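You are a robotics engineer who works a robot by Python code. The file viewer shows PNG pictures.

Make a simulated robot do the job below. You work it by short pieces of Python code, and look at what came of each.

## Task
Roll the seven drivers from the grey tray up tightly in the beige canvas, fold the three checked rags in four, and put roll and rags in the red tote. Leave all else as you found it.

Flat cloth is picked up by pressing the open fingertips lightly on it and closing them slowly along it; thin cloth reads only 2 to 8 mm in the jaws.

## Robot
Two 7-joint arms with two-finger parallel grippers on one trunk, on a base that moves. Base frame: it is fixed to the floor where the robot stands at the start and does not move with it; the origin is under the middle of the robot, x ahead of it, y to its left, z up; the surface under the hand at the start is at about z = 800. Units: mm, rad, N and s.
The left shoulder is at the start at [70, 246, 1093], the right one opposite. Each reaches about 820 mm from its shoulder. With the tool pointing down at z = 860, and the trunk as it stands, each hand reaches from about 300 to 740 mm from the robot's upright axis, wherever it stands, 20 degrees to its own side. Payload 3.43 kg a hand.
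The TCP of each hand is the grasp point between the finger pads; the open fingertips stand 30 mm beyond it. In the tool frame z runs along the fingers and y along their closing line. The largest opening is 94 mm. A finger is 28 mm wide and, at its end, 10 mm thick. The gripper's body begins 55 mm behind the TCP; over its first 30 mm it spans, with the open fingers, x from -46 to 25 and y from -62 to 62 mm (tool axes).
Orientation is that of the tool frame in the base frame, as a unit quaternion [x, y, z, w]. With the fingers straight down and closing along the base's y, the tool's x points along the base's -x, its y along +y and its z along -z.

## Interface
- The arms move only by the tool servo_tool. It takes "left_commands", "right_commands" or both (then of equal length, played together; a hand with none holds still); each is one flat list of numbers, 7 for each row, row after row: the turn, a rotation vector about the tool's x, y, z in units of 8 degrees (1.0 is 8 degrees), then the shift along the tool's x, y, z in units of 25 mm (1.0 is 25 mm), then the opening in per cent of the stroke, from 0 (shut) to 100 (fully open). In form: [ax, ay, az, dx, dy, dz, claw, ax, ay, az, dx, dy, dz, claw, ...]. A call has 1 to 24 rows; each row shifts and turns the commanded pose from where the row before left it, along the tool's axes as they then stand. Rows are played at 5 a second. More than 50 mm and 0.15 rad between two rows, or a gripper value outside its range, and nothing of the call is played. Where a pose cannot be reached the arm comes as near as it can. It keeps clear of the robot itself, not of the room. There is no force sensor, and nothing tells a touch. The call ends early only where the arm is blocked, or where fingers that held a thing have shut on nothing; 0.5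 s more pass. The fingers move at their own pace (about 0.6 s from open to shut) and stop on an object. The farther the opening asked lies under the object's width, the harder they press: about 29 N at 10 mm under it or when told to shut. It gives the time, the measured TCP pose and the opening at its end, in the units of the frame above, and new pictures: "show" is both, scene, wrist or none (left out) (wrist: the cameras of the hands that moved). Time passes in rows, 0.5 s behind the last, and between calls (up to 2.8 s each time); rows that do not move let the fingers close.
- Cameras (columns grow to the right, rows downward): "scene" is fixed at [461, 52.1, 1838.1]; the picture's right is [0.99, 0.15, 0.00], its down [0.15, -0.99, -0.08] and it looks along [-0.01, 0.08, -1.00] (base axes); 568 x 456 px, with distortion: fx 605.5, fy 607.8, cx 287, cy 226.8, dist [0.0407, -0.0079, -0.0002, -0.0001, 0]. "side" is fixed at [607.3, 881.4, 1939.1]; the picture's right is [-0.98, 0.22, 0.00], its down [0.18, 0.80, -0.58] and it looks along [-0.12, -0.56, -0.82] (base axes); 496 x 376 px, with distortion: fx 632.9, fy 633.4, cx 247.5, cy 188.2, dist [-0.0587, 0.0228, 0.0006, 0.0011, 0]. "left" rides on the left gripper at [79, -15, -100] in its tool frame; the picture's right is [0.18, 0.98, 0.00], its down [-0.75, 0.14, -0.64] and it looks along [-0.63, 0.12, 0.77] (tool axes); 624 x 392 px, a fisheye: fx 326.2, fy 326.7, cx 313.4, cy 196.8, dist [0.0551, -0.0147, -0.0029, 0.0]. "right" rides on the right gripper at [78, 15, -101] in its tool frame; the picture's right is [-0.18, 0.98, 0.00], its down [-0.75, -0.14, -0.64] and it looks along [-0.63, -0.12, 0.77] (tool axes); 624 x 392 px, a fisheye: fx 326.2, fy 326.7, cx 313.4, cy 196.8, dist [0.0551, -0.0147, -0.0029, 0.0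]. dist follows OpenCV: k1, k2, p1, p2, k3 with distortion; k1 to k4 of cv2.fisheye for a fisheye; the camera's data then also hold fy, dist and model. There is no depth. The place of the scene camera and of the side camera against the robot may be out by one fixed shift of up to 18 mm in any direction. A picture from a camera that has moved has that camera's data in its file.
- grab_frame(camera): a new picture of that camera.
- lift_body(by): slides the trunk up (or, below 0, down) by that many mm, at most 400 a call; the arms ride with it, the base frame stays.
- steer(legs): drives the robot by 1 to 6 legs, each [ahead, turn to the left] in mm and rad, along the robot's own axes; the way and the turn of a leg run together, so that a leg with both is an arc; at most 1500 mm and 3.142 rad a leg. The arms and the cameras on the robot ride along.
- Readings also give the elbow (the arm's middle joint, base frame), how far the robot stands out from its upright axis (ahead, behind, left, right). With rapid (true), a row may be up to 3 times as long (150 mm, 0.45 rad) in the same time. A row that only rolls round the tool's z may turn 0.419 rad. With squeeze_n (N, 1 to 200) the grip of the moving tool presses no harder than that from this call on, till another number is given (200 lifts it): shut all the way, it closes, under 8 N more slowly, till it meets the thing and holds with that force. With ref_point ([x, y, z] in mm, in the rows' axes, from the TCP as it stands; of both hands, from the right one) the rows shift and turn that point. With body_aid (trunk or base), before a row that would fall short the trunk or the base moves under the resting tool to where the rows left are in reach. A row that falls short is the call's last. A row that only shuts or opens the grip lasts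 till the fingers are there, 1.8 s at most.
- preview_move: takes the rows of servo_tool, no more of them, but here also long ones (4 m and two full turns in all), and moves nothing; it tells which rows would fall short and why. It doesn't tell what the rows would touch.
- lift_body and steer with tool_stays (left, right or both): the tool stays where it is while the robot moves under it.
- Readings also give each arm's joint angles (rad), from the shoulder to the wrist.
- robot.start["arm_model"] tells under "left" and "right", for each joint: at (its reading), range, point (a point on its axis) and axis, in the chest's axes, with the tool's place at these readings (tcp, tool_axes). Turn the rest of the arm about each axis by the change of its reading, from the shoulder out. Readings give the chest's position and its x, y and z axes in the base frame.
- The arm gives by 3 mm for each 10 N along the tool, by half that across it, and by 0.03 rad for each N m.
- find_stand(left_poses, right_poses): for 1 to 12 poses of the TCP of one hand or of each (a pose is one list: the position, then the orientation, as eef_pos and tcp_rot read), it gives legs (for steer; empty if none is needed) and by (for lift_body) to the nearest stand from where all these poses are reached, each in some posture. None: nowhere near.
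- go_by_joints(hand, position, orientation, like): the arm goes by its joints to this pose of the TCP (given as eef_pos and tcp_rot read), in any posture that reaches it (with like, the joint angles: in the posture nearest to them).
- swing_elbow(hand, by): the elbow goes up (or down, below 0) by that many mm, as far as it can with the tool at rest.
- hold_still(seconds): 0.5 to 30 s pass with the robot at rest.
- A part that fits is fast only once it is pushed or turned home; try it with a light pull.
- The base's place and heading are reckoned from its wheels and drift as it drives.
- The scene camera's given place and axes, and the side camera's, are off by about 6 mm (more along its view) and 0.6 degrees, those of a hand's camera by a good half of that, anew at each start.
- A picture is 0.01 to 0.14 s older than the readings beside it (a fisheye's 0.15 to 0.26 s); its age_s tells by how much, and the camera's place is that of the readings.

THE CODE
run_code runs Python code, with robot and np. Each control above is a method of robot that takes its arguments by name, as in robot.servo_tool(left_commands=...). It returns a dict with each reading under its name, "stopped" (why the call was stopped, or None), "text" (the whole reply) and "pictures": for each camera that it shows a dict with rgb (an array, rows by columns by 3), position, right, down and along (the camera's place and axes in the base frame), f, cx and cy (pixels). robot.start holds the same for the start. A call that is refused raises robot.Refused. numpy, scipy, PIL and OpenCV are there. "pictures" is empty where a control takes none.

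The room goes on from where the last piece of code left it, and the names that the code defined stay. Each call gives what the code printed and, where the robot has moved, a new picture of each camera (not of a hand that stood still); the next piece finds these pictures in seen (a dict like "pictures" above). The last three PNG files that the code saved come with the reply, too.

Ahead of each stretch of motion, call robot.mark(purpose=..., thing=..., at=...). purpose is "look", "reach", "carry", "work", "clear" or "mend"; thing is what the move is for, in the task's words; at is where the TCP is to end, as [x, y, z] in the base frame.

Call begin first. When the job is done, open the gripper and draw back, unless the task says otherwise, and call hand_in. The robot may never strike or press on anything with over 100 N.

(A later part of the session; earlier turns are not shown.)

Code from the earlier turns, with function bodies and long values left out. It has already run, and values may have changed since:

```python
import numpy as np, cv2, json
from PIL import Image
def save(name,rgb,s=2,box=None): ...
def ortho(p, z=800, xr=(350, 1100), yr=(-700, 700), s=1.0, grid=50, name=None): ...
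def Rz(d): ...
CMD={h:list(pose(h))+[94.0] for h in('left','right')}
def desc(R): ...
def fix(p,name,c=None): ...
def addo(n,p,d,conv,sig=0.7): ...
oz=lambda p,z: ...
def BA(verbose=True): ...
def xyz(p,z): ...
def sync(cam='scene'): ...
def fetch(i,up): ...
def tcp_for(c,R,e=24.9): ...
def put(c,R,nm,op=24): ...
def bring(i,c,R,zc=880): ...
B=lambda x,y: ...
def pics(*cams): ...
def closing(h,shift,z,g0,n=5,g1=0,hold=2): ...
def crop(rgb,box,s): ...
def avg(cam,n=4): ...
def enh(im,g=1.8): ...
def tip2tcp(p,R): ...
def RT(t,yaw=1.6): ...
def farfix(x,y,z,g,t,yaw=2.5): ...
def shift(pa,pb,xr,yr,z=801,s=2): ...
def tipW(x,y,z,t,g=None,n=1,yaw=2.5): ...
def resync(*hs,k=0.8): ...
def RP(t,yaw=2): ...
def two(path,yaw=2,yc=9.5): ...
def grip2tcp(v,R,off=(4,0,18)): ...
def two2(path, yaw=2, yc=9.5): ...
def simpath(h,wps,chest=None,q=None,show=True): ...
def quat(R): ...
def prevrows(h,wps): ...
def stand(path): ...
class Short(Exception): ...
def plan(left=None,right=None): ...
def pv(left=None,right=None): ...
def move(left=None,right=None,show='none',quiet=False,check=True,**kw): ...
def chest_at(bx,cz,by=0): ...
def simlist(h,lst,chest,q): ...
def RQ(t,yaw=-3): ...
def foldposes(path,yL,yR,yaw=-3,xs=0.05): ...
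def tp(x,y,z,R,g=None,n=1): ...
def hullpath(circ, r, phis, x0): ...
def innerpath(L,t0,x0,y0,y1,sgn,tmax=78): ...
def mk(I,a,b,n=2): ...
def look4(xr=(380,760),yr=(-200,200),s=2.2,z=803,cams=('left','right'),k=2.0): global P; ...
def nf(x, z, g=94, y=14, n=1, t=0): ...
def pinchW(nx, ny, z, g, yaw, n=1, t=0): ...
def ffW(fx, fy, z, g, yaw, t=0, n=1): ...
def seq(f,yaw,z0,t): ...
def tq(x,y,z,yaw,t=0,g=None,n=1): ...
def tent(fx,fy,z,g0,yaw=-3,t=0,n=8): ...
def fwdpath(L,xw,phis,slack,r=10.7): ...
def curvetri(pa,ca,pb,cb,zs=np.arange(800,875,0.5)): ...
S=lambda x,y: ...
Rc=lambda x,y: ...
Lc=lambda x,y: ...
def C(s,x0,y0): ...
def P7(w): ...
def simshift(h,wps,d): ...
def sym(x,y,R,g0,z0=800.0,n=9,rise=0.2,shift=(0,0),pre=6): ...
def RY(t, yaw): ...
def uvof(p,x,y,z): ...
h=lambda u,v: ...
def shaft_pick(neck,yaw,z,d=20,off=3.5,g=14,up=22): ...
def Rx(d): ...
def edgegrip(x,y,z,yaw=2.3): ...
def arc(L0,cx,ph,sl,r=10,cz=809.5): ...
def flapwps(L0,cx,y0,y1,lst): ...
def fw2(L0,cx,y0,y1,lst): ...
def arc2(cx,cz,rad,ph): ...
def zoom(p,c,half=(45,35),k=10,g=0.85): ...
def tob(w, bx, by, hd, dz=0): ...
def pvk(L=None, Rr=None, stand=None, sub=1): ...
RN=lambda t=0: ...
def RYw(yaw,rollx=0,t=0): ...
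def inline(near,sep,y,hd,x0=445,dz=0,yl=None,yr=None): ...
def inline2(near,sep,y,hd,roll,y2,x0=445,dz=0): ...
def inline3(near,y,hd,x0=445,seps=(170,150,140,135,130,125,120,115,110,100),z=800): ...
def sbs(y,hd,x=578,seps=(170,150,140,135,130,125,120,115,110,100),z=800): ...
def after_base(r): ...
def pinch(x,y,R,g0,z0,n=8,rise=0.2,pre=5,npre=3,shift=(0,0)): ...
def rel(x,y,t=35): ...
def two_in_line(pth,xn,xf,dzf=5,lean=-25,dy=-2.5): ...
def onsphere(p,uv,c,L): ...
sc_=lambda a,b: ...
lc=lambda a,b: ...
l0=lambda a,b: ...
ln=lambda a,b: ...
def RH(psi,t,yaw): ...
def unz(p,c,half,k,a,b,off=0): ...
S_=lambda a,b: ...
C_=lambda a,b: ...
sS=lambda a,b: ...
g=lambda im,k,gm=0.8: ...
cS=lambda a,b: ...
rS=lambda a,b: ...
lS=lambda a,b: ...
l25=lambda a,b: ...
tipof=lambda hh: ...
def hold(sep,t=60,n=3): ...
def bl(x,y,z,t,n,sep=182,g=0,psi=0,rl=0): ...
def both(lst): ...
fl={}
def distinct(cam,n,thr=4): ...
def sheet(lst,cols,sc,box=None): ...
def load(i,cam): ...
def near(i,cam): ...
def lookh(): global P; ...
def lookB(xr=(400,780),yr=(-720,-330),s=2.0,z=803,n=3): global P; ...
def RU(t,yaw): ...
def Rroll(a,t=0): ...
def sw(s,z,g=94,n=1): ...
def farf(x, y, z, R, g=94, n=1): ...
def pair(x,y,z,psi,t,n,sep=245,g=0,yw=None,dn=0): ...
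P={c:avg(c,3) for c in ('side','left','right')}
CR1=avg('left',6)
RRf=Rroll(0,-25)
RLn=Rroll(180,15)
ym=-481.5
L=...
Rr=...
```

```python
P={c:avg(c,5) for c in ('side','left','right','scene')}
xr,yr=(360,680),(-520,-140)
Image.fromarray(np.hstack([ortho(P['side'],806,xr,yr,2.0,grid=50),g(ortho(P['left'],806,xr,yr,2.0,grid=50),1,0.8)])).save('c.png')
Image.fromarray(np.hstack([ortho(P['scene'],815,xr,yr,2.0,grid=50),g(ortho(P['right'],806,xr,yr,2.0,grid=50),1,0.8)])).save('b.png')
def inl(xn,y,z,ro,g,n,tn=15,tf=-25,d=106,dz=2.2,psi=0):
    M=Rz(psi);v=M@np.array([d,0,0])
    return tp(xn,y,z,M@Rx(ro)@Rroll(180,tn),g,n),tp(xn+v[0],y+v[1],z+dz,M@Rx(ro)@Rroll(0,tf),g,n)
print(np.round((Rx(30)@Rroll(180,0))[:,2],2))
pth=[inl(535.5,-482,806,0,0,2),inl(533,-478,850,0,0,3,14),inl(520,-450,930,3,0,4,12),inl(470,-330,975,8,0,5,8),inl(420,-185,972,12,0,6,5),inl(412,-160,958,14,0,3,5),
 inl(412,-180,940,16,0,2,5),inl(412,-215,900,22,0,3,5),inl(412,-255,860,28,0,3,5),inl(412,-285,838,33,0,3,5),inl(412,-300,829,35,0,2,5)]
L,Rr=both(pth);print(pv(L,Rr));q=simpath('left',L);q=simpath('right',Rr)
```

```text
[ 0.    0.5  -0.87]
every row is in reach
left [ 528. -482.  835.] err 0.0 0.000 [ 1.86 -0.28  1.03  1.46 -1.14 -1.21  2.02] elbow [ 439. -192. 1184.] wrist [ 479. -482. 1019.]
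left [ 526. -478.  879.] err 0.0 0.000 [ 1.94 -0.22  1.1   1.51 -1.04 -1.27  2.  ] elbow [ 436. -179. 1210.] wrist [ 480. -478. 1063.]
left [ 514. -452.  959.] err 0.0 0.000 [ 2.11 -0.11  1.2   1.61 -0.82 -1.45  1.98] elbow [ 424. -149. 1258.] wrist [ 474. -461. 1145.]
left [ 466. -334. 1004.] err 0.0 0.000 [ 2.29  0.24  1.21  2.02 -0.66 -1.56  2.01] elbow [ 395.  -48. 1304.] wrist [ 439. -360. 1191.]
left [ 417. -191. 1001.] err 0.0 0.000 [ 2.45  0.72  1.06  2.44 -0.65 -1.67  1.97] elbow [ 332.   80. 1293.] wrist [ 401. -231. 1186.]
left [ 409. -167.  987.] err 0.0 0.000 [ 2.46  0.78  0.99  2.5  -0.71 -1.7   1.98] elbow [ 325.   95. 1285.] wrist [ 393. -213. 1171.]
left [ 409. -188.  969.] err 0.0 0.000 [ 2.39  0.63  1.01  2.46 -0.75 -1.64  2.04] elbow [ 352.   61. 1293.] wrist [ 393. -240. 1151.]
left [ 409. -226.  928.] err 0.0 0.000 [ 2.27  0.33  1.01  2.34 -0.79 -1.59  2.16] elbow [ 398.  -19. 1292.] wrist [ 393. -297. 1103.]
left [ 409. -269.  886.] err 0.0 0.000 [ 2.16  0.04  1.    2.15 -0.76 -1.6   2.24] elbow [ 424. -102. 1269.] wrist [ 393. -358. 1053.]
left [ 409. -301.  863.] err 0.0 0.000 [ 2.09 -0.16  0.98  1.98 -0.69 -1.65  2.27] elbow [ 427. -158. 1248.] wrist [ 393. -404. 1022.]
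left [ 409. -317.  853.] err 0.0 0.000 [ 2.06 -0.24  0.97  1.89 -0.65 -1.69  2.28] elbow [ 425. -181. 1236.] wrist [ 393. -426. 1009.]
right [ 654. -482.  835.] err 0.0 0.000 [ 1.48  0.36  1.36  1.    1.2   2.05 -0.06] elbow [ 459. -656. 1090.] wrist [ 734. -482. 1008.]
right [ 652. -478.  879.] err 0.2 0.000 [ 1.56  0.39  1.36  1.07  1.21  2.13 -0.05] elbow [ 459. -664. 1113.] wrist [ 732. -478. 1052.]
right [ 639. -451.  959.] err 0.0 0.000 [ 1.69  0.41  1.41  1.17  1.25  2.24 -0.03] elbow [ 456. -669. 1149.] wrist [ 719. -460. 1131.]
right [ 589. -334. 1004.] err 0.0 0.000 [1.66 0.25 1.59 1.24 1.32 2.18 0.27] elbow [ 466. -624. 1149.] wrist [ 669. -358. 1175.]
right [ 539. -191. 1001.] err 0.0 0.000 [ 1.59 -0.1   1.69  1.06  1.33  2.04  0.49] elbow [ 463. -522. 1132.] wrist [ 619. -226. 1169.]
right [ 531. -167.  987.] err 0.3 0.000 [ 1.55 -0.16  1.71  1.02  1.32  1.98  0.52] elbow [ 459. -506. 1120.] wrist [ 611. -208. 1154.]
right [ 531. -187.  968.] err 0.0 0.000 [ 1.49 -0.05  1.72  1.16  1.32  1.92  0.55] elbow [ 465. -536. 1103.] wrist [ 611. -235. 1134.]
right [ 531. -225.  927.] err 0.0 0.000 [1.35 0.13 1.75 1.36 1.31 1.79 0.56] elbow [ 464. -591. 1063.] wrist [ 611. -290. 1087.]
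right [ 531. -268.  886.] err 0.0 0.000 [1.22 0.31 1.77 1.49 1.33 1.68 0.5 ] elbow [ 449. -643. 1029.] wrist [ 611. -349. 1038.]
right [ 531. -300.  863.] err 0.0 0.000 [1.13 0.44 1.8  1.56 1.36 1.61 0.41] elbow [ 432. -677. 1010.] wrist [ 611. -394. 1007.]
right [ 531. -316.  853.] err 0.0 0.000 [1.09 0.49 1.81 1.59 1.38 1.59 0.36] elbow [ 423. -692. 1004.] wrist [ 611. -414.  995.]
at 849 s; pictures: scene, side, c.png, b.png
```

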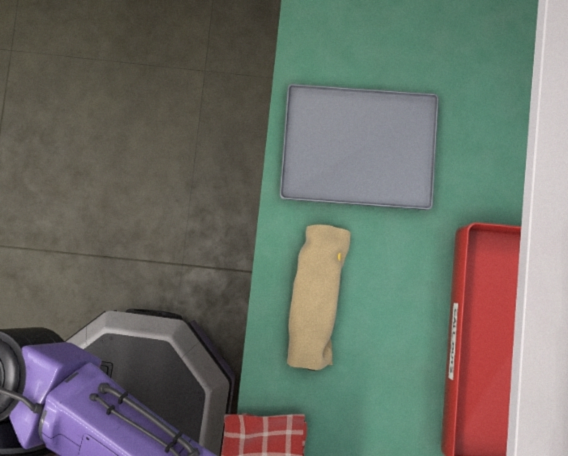

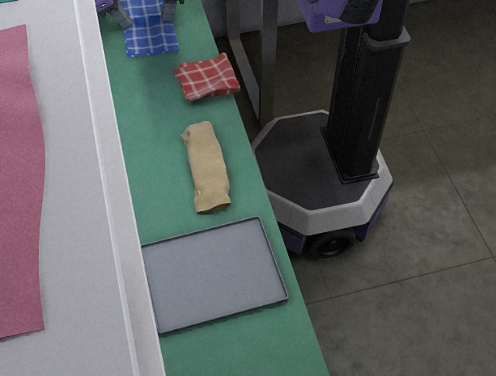

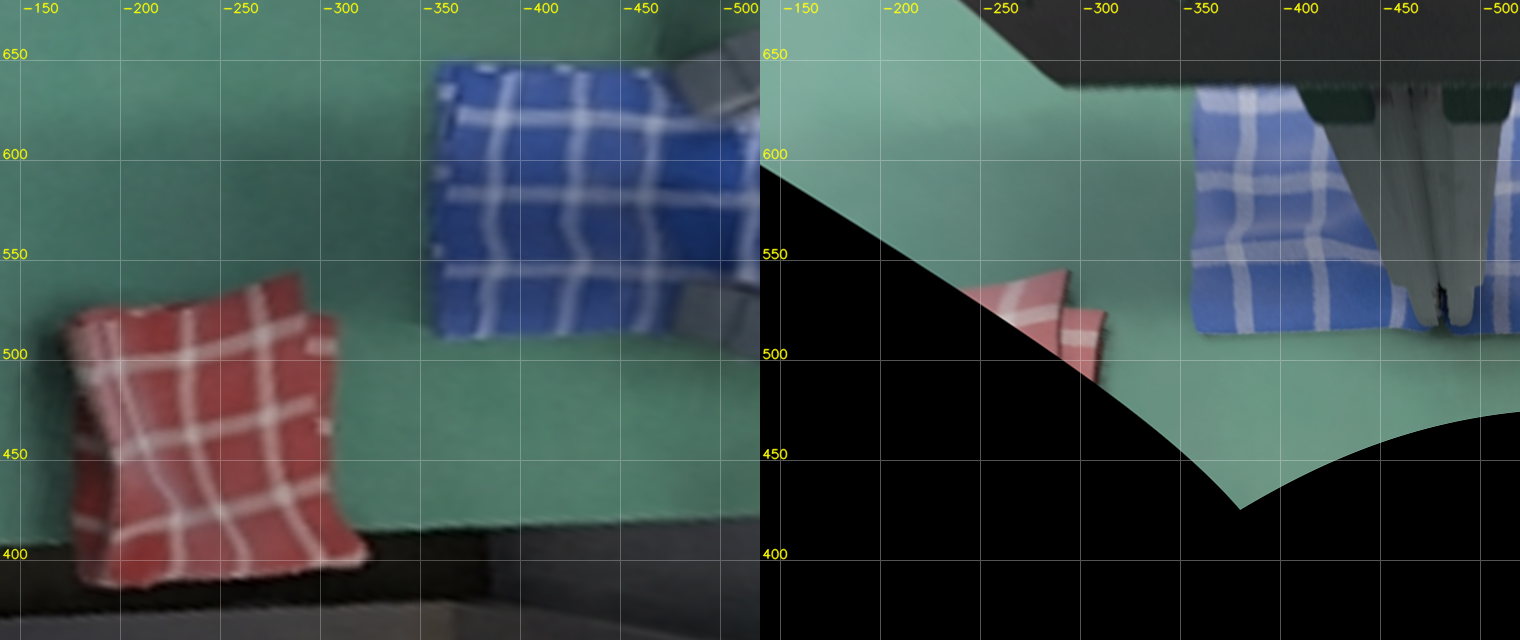

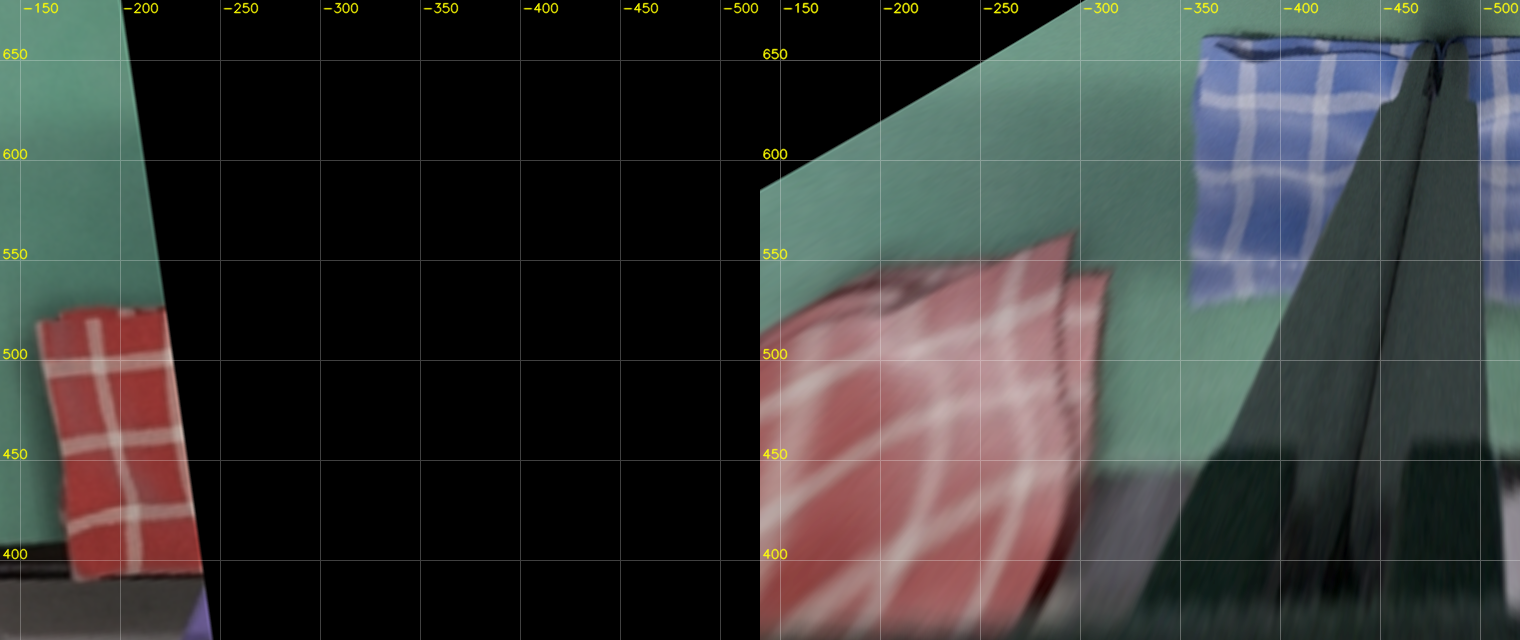

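```python
robot.mark(purpose='work',thing='blue checked rag',at=[417,-172,995])
pth=[inl(535.5,-482,806,0,0,2),inl(533,-480,845,0,0,3,14),inl(524,-465,915,2,0,4,12),inl(500,-400,968,5,0,4,9,d=107),inl(455,-280,980,9,0,5,6,d=108),inl(424,-190,975,12,0,5,3,d=108),inl(420,-166,968,13,0,3,3,d=108)]
L,Rr=both(pth)
move(left=L,right=Rr)
P={c:avg(c,3) for c in ('side','left','right')}
save('a.png',P['side']['rgb'],7,(130,0,280,120))
```

```text
rows 26 t 855.1
left pos [ 419.2 -172.7  996.7] err [ 0.8  0.  -0.5] angerr 0.004 gap 2.1 q [2.426, 0.782, 1.033, 2.442, -0.646, -1.737, 1.946] elbow [329.0, 96.0, 1280.0]
right pos [ 540.7 -172.3  996.6] err [ 0.  -0.2 -0.1] angerr 0.003 gap 3.5 q [1.597, -0.168, 1.679, 0.972, 1.351, 2.018, 0.473] elbow [459.0, -503.0, 1132.0]
at 858 s; pictures: scene, right, left, side, a.png
```

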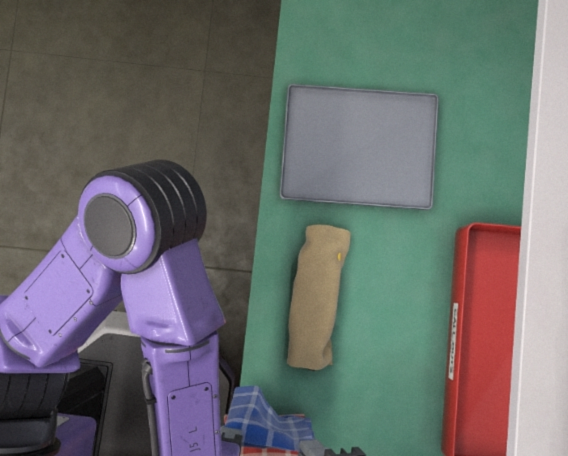

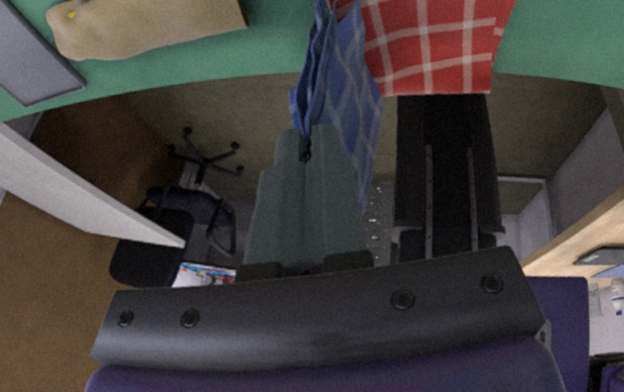

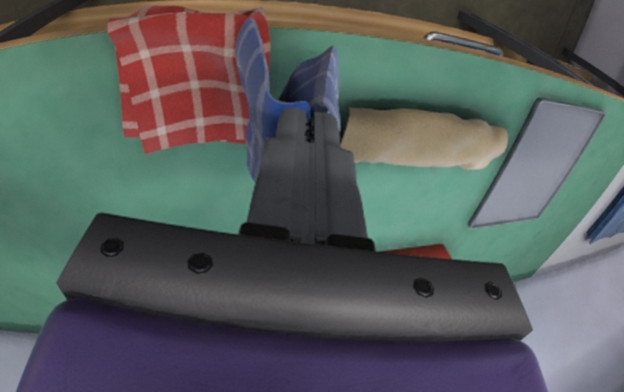

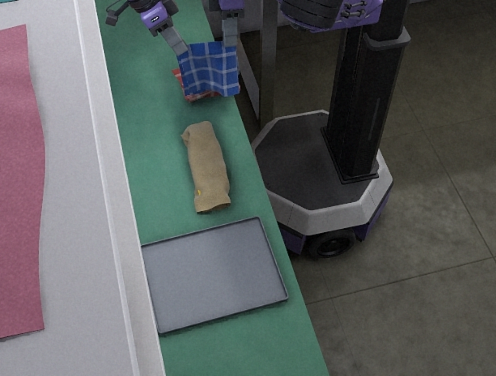

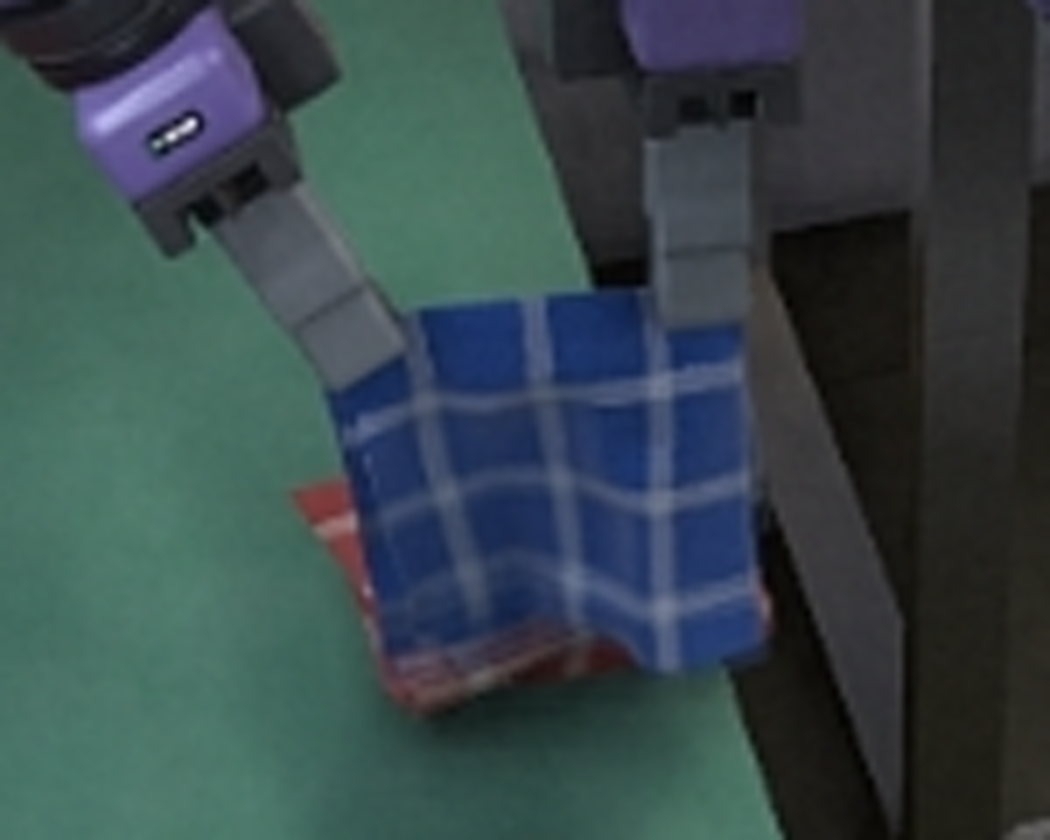

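```python
robot.mark(purpose='carry',thing='blue checked rag',at=[417,-155,972])
pth=[inl(421,-148,962,24,0,3,2,d=108),inl(421,-140,945,31,0,3,2,d=108)]
L,Rr=both(pth);q=simpath('left',L);q=simpath('right',Rr)
move(left=L,right=Rr)
P={c:avg(c,3) for c in ('side','left','right')}
save('a.png',P['side']['rgb'],7,(130,20,280,140))
```

```text
left [ 420. -160.  989.] err 0.0 0.000 [ 2.44  0.63  0.97  2.4  -0.59 -1.83  2.02] elbow [ 344.   60. 1302.] wrist [ 413. -237. 1163.]
left [ 420. -155.  971.] err 0.0 0.000 [ 2.41  0.5   0.92  2.38 -0.61 -1.84  2.08] elbow [ 362.   29. 1307.] wrist [ 413. -253. 1133.]
right [ 542. -159.  989.] err 0.0 0.000 [ 1.48 -0.11  1.78  1.07  1.37  1.84  0.51] elbow [ 463. -522. 1103.] wrist [ 622. -229. 1146.]
right [ 542. -154.  971.] err 0.0 0.000 [ 1.38 -0.06  1.82  1.13  1.38  1.72  0.51] elbow [ 462. -535. 1075.] wrist [ 622. -243. 1118.]
rows 6 t 860.2
left pos [ 420.9 -155.2  970.4] err [ 0.9  0.2 -0.3] angerr 0.004 gap 2.1 q [2.409, 0.508, 0.927, 2.382, -0.618, -1.847, 2.082] elbow [361.0, 31.0, 1306.0]
right pos [ 542.3 -154.6  970.3] err [ 0.6 -0.6 -0.2] angerr 0.004 gap 3.5 q [1.386, -0.058, 1.82, 1.129, 1.382, 1.724, 0.506] elbow [462.0, -535.0, 1076.0]
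at 861 s; pictures: scene, right, left, side, a.png
```

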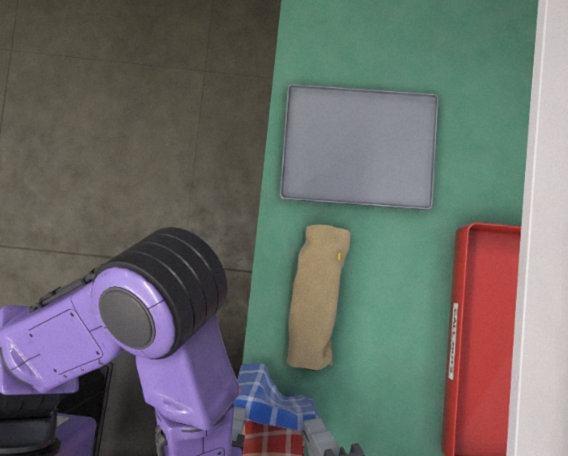

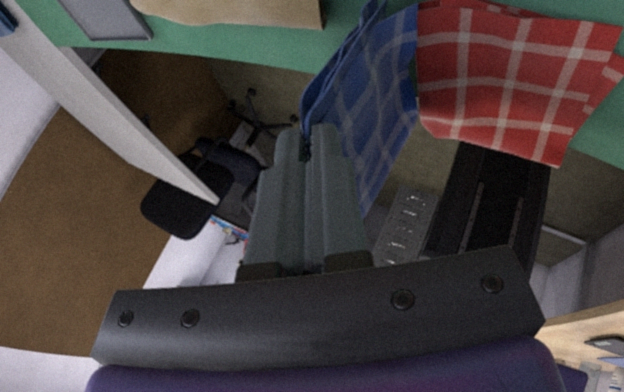

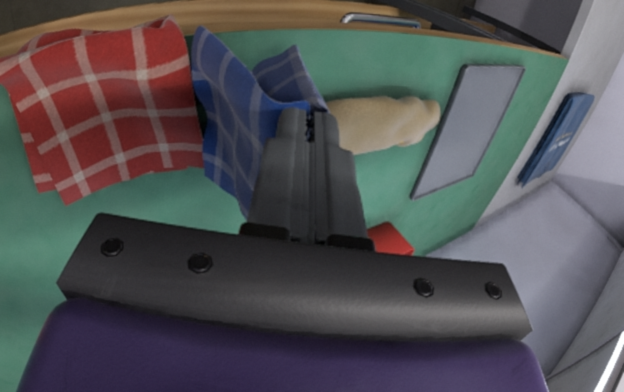

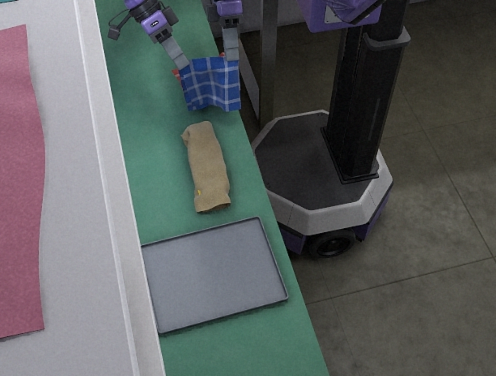

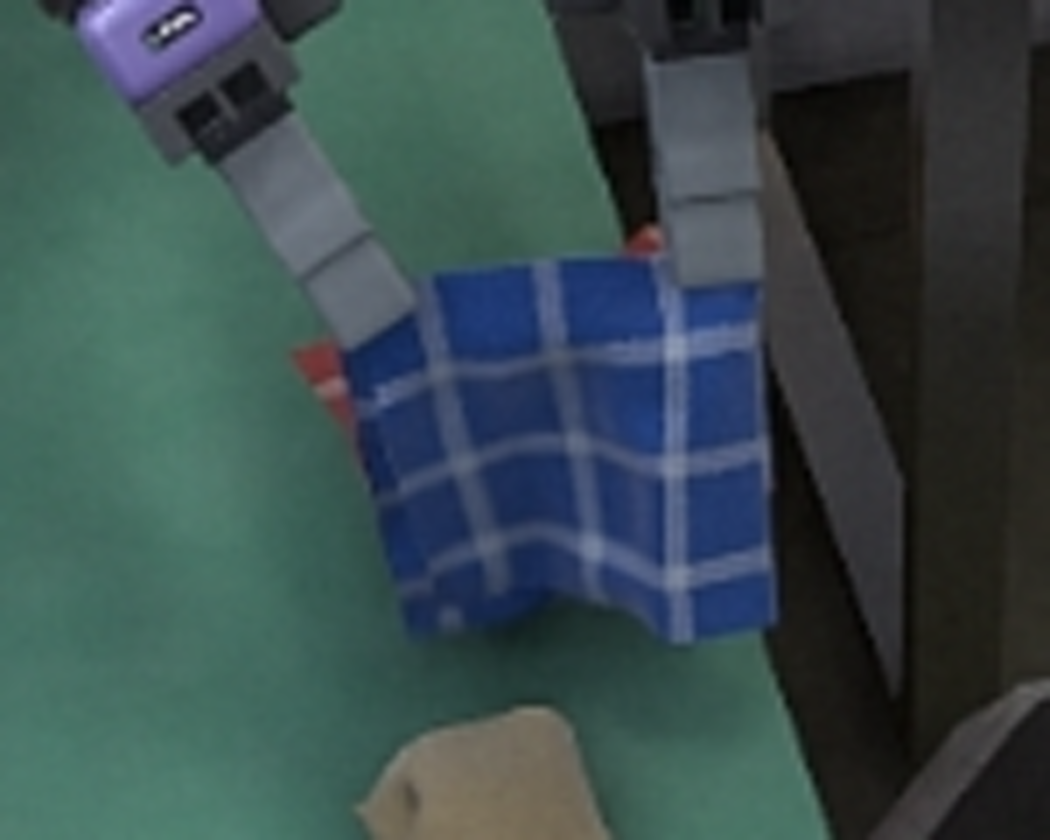

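```python
robot.mark(purpose='carry',thing='blue checked rag',at=[413,-318,853])
pth=[inl(420,-144,933,32,0,2,2,d=108),inl(418,-180,912,34,0,3,3,d=108),inl(416,-222,880,36,0,4,4,d=108),inl(415,-262,852,37,0,4,5,d=108),inl(415,-290,836,38,0,3,5,d=108),inl(415,-302,829,38,0,2,5,d=108)]
L,Rr=both(pth)
move(left=L,right=Rr)
P={c:avg(c,3) for c in ('side','left','right')}
save('a.png',P['side']['rgb'],9,(150,20,270,125))
```

```text
rows 18 t 865.1
left pos [ 413.4 -320.   852. ] err [ 1.   0.4 -0.6] angerr 0.005 gap 2.1 q [2.023, -0.267, 0.969, 1.831, -0.604, -1.775, 2.295] elbow [427.0, -188.0, 1225.0]
right pos [ 536.  -318.2  851.7] err [ 0.3  0.5 -0.9] angerr 0.004 gap 3.4 q [1.063, 0.499, 1.841, 1.571, 1.401, 1.576, 0.307] elbow [418.0, -695.0, 998.0]
at 865 s; pictures: scene, right, left, side, a.png
```

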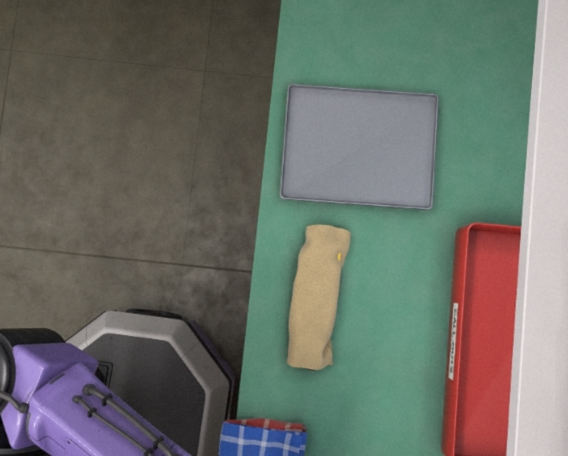

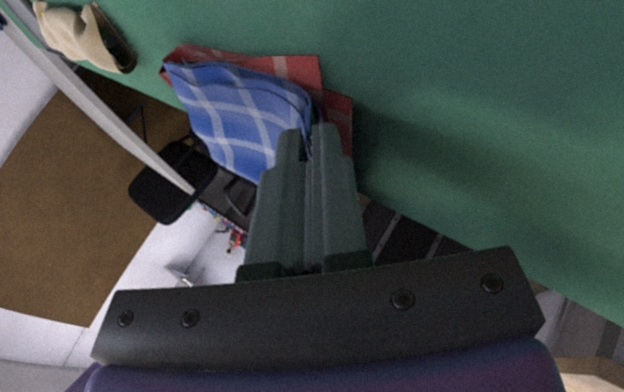

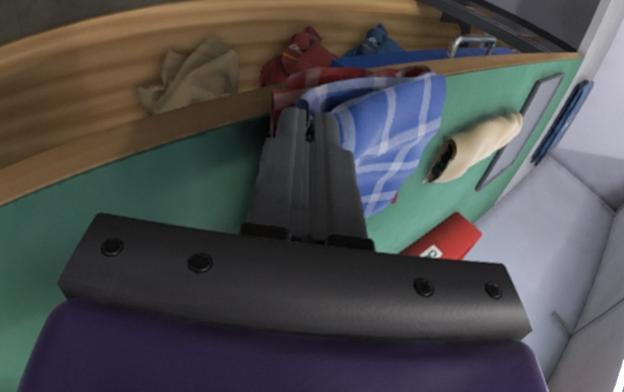

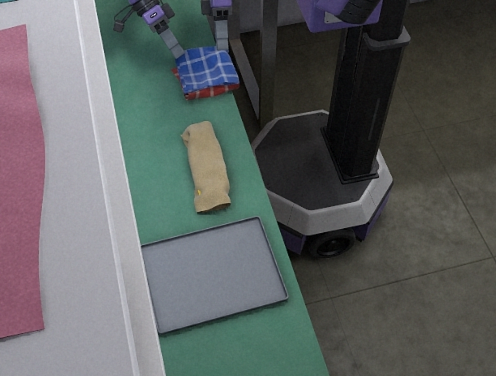

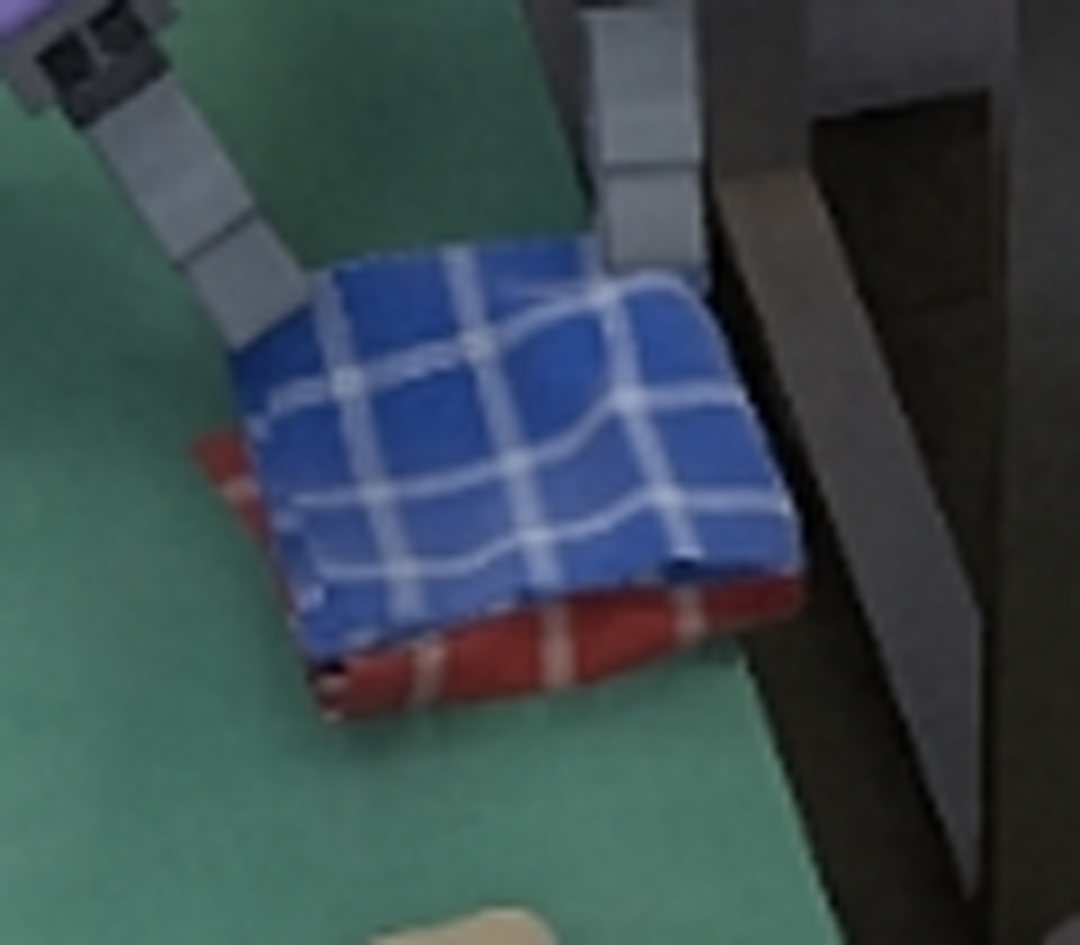

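```python
Image.fromarray(ortho(CR1,806,(740,980),(-470,-220),4.2,grid=20)).save('a.png')
save('b.png',CR1['rgb'],5.5,(390,0,590,195))
ims=[]
for j,box in((3120,(70,0,210,110)),(3116,(40,100,180,245))):
    cam='right' if j==3120 else 'left'
    js=[k for k in fl[cam] if abs(k-j)<=5]
    im=np.mean([load(k,cam) for k in js],0).astype(np.uint8)[box[1]:box[3],box[0]:box[2]]
    ims.append(cv2.resize(g(im,1,0.8),(770,int(770*im.shape[0]/im.shape[1])),interpolation=cv2.INTER_CUBIC))
H=max(i.shape[0] for i in ims)
Image.fromarray(np.hstack([np.pad(i,((0,H-i.shape[0]),(0,0),(0,0))) for i in ims])).save('c.png')
```

```text
at 865 s; pictures: a.png, b.png, c.png
```

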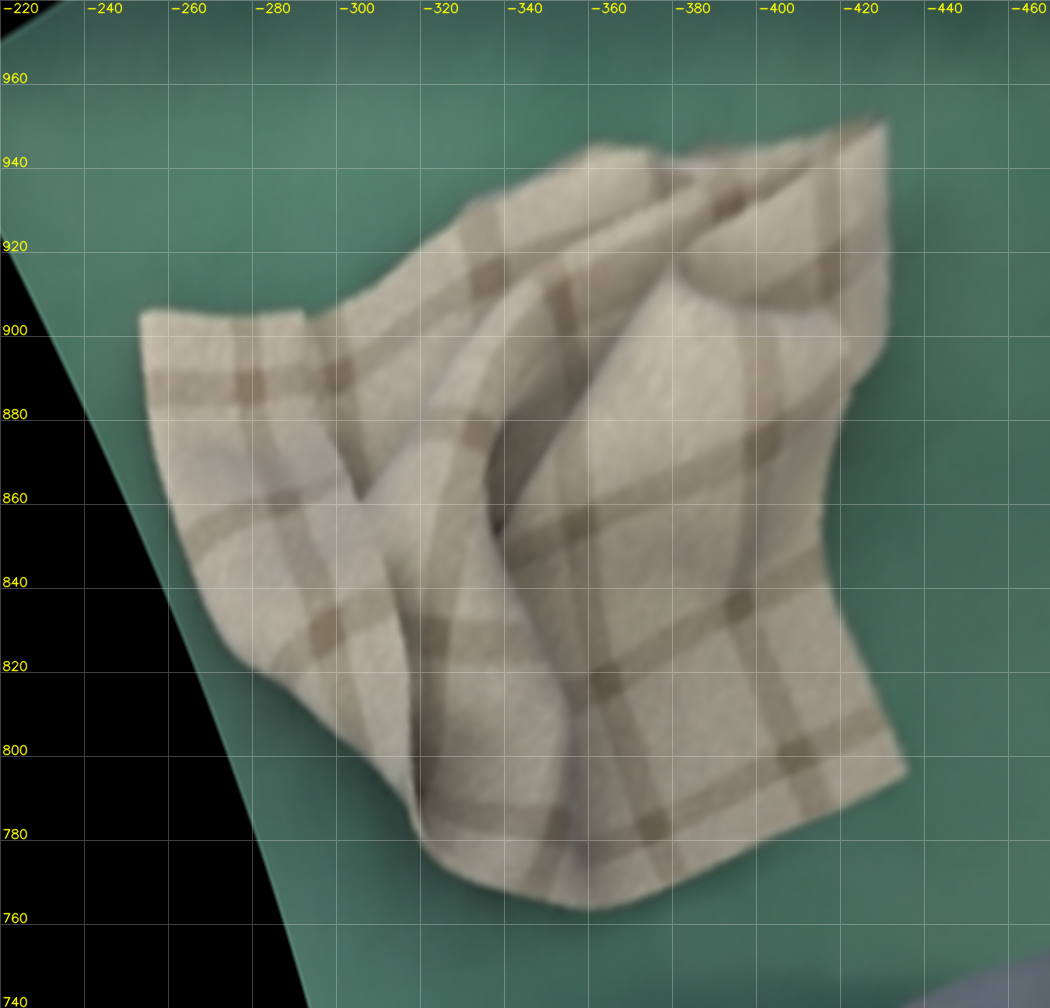

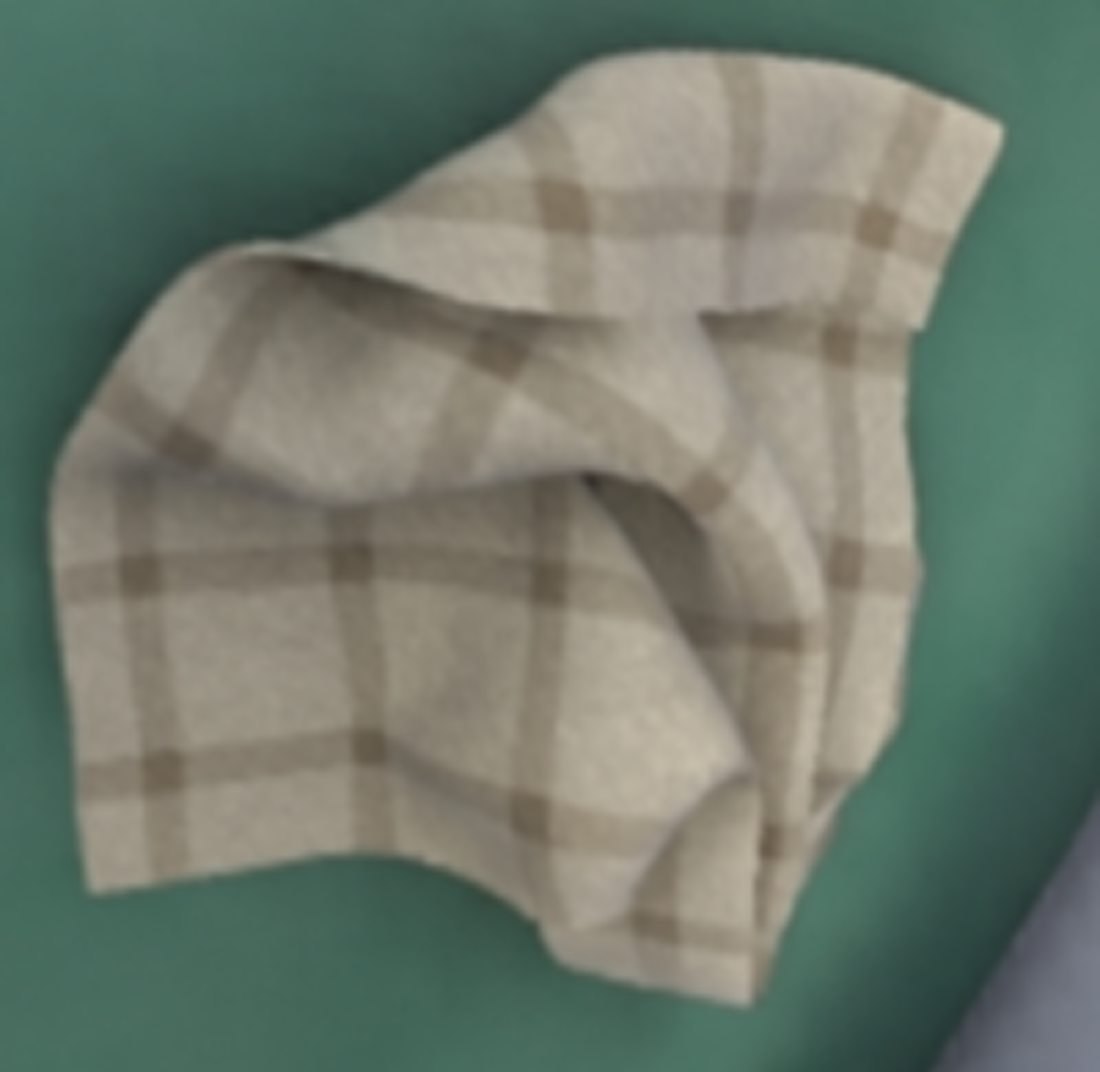

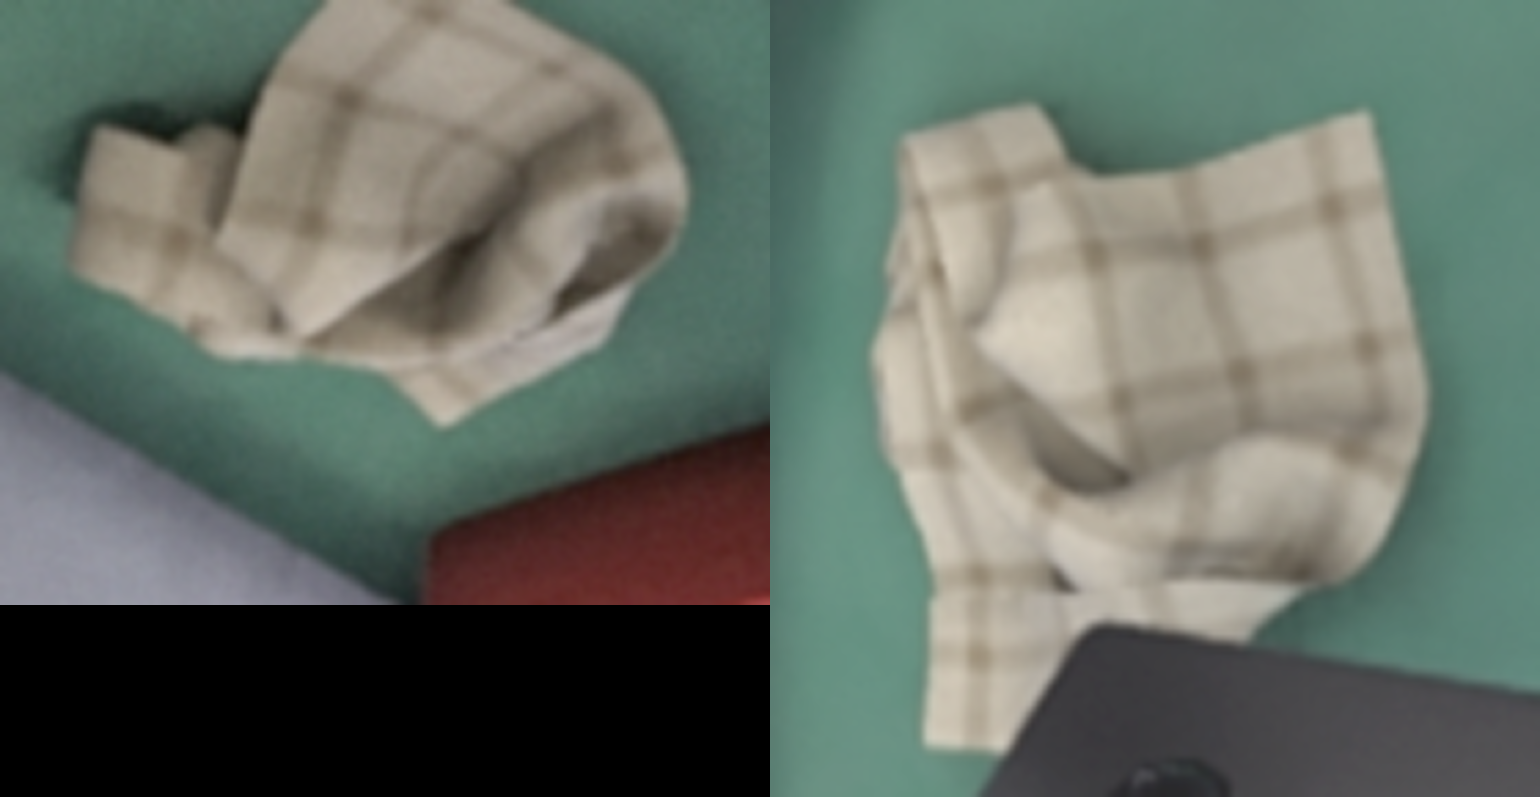

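```python
relz=[inl(415,-301,827,38,9,1,5,d=108),inl(415,-308,826,38,14,2,5,d=108),inl(415,-326,828,36,20,2,5,d=108),inl(416,-338,850,30,26,2,5,d=112)]
L,Rr=both(relz)
RA=Rz(23.5)@Rroll(0,28)
L+=[tp(430,-335,900,Rx(12)@Rroll(180,2),40,4),tp(460,-320,950,Rroll(175,-2),46,4)]
Rr+=[tp(590,-365,890,Rx(12)@Rroll(0,-12),40,4),tp(700,-400,885,Rz(14)@Rroll(0,12),46,5),tp(780,-405,845,RA,46,4),tp(797,-400,824,RA,46,2)]
print(pv(L,Rr));q=simpath('right',Rr[-5:]);q=simpath('left',L[-3:])
robot.mark(purpose='clear',thing='blue checked rag',at=[416,-353,876])
move(left=L[:4],right=Rr[:4],quiet=True)
robot.mark(purpose='reach',thing='cream checked rag',at=[784,-406,850])
move(left=L[4:],right=Rr[4:]);resync('left','right',k=1)
P={c:avg(c,4) for c in ('side','left','right')}
Image.fromarray(np.hstack([g(ortho(P['right'],802,(740,900),(-470,-310),4.5,grid=10),1,0.85),ortho(P['left'],802,(740,900),(-470,-310),4.5,grid=10)])).save('c.png')
save('a.png',P['side']['rgb'],7,(150,20,270,125))
```

```text
every row is in reach
right [ 541. -352.  876.] err 0.0 0.000 [1.17 0.56 1.8  1.62 1.36 1.71 0.35] elbow [ 424. -710. 1026.] wrist [ 621. -438. 1025.]
right [ 596. -371.  919.] err 0.0 0.000 [1.44 0.48 1.68 1.55 1.15 1.86 0.46] elbow [ 449. -689. 1089.] wrist [ 636. -410. 1101.]
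right [ 694. -402.  914.] err 0.0 0.000 [1.54 0.45 1.56 1.45 0.89 1.67 0.28] elbow [ 454. -680. 1111.] wrist [ 655. -411. 1100.]
right [ 767. -411.  871.] err 0.0 0.000 [1.38 0.46 1.62 1.32 0.82 1.25 0.19] elbow [ 449. -682. 1070.] wrist [ 685. -446. 1039.]
right [ 784. -406.  850.] err 0.0 0.000 [1.34 0.39 1.63 1.18 0.84 1.2  0.15] elbow [ 453. -662. 1060.] wrist [ 702. -441. 1018.]
left [ 413. -353.  876.] err 0.0 0.000 [ 2.06 -0.22  1.07  1.83 -0.63 -1.72  2.28] elbow [ 426. -178. 1237.] wrist [ 397. -448. 1040.]
left [ 429. -341.  929.] err 0.0 0.000 [ 2.09  0.14  1.19  2.03 -0.74 -1.57  2.15] elbow [ 431.  -76. 1256.] wrist [ 422. -381. 1115.]
left [ 461. -320.  980.] err 0.0 0.000 [ 2.05  0.42  1.3   2.05 -0.7  -1.58  1.88] elbow [ 420.    4. 1242.] wrist [ 468. -320. 1170.]
rows 15 t 870.6
left pos [ 462.  -319.5  979.9] err [ 1.   0.5 -0.1] angerr 0.004 gap 46.1 q [1.988, 0.436, 1.337, 2.051, -0.73, -1.627, 1.918] elbow [426.0, 8.0, 1231.0]
right pos [ 784.8 -405.9  850. ] err [ 0.7 -0.3 -0.5] angerr 0.004 gap 45.6 q [1.325, 0.382, 1.641, 1.173, 0.826, 1.19, 0.136] elbow [452.0, -661.0, 1060.0]
at 871 s; pictures: scene, right, left, side, c.png, a.png
```

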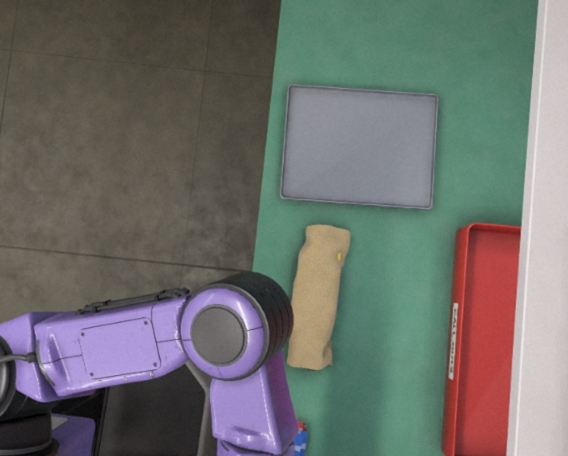

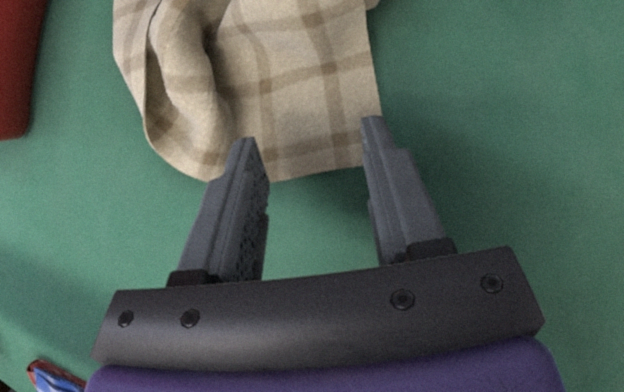

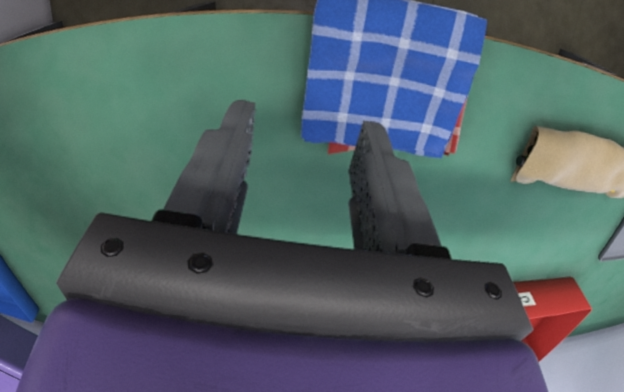

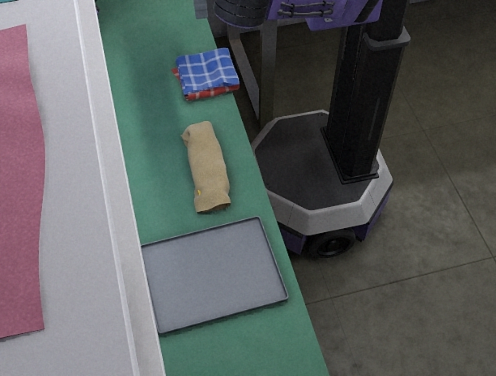

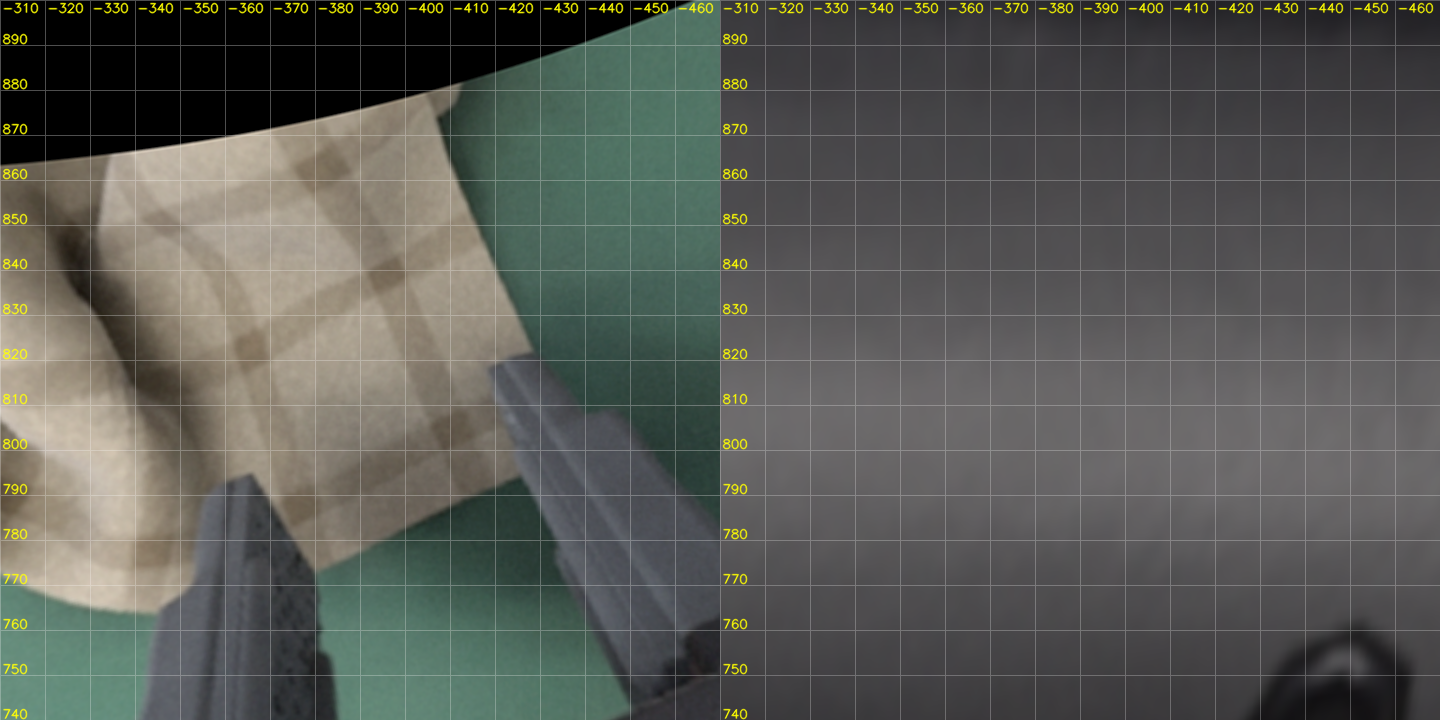

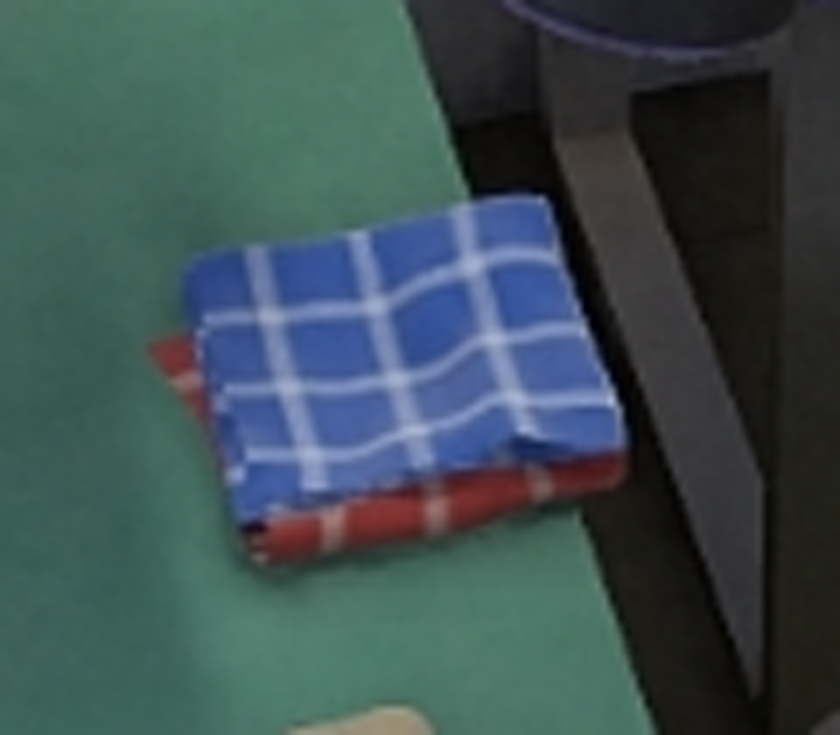

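```python
robot.mark(purpose='reach',thing='cream checked rag',at=[790,-406,833])
w=pinch(803.4,-400.3,RA,46,805.6,n=8,rise=0.2,pre=6,npre=2)
try: move(right=w)
except Short as e: print(e)
print(tipof('right'))
P['right']=avg('right',3);save('c.png',g(P['right']['rgb'],1,0.85),2.5,(80,0,520,240))
```

```text
rows 14 t 875.9
right pos [ 790.6 -404.9  834.2] err [0.1 1.  0.9] angerr 0.006 gap 10.9 q [1.299, 0.351, 1.642, 1.108, 0.838, 1.148, 0.126] elbow [452.0, -652.0, 1053.0]
[ 803.54492435 -399.10677314  807.76389862]
at 876 s; pictures: scene, right, side, c.png
```

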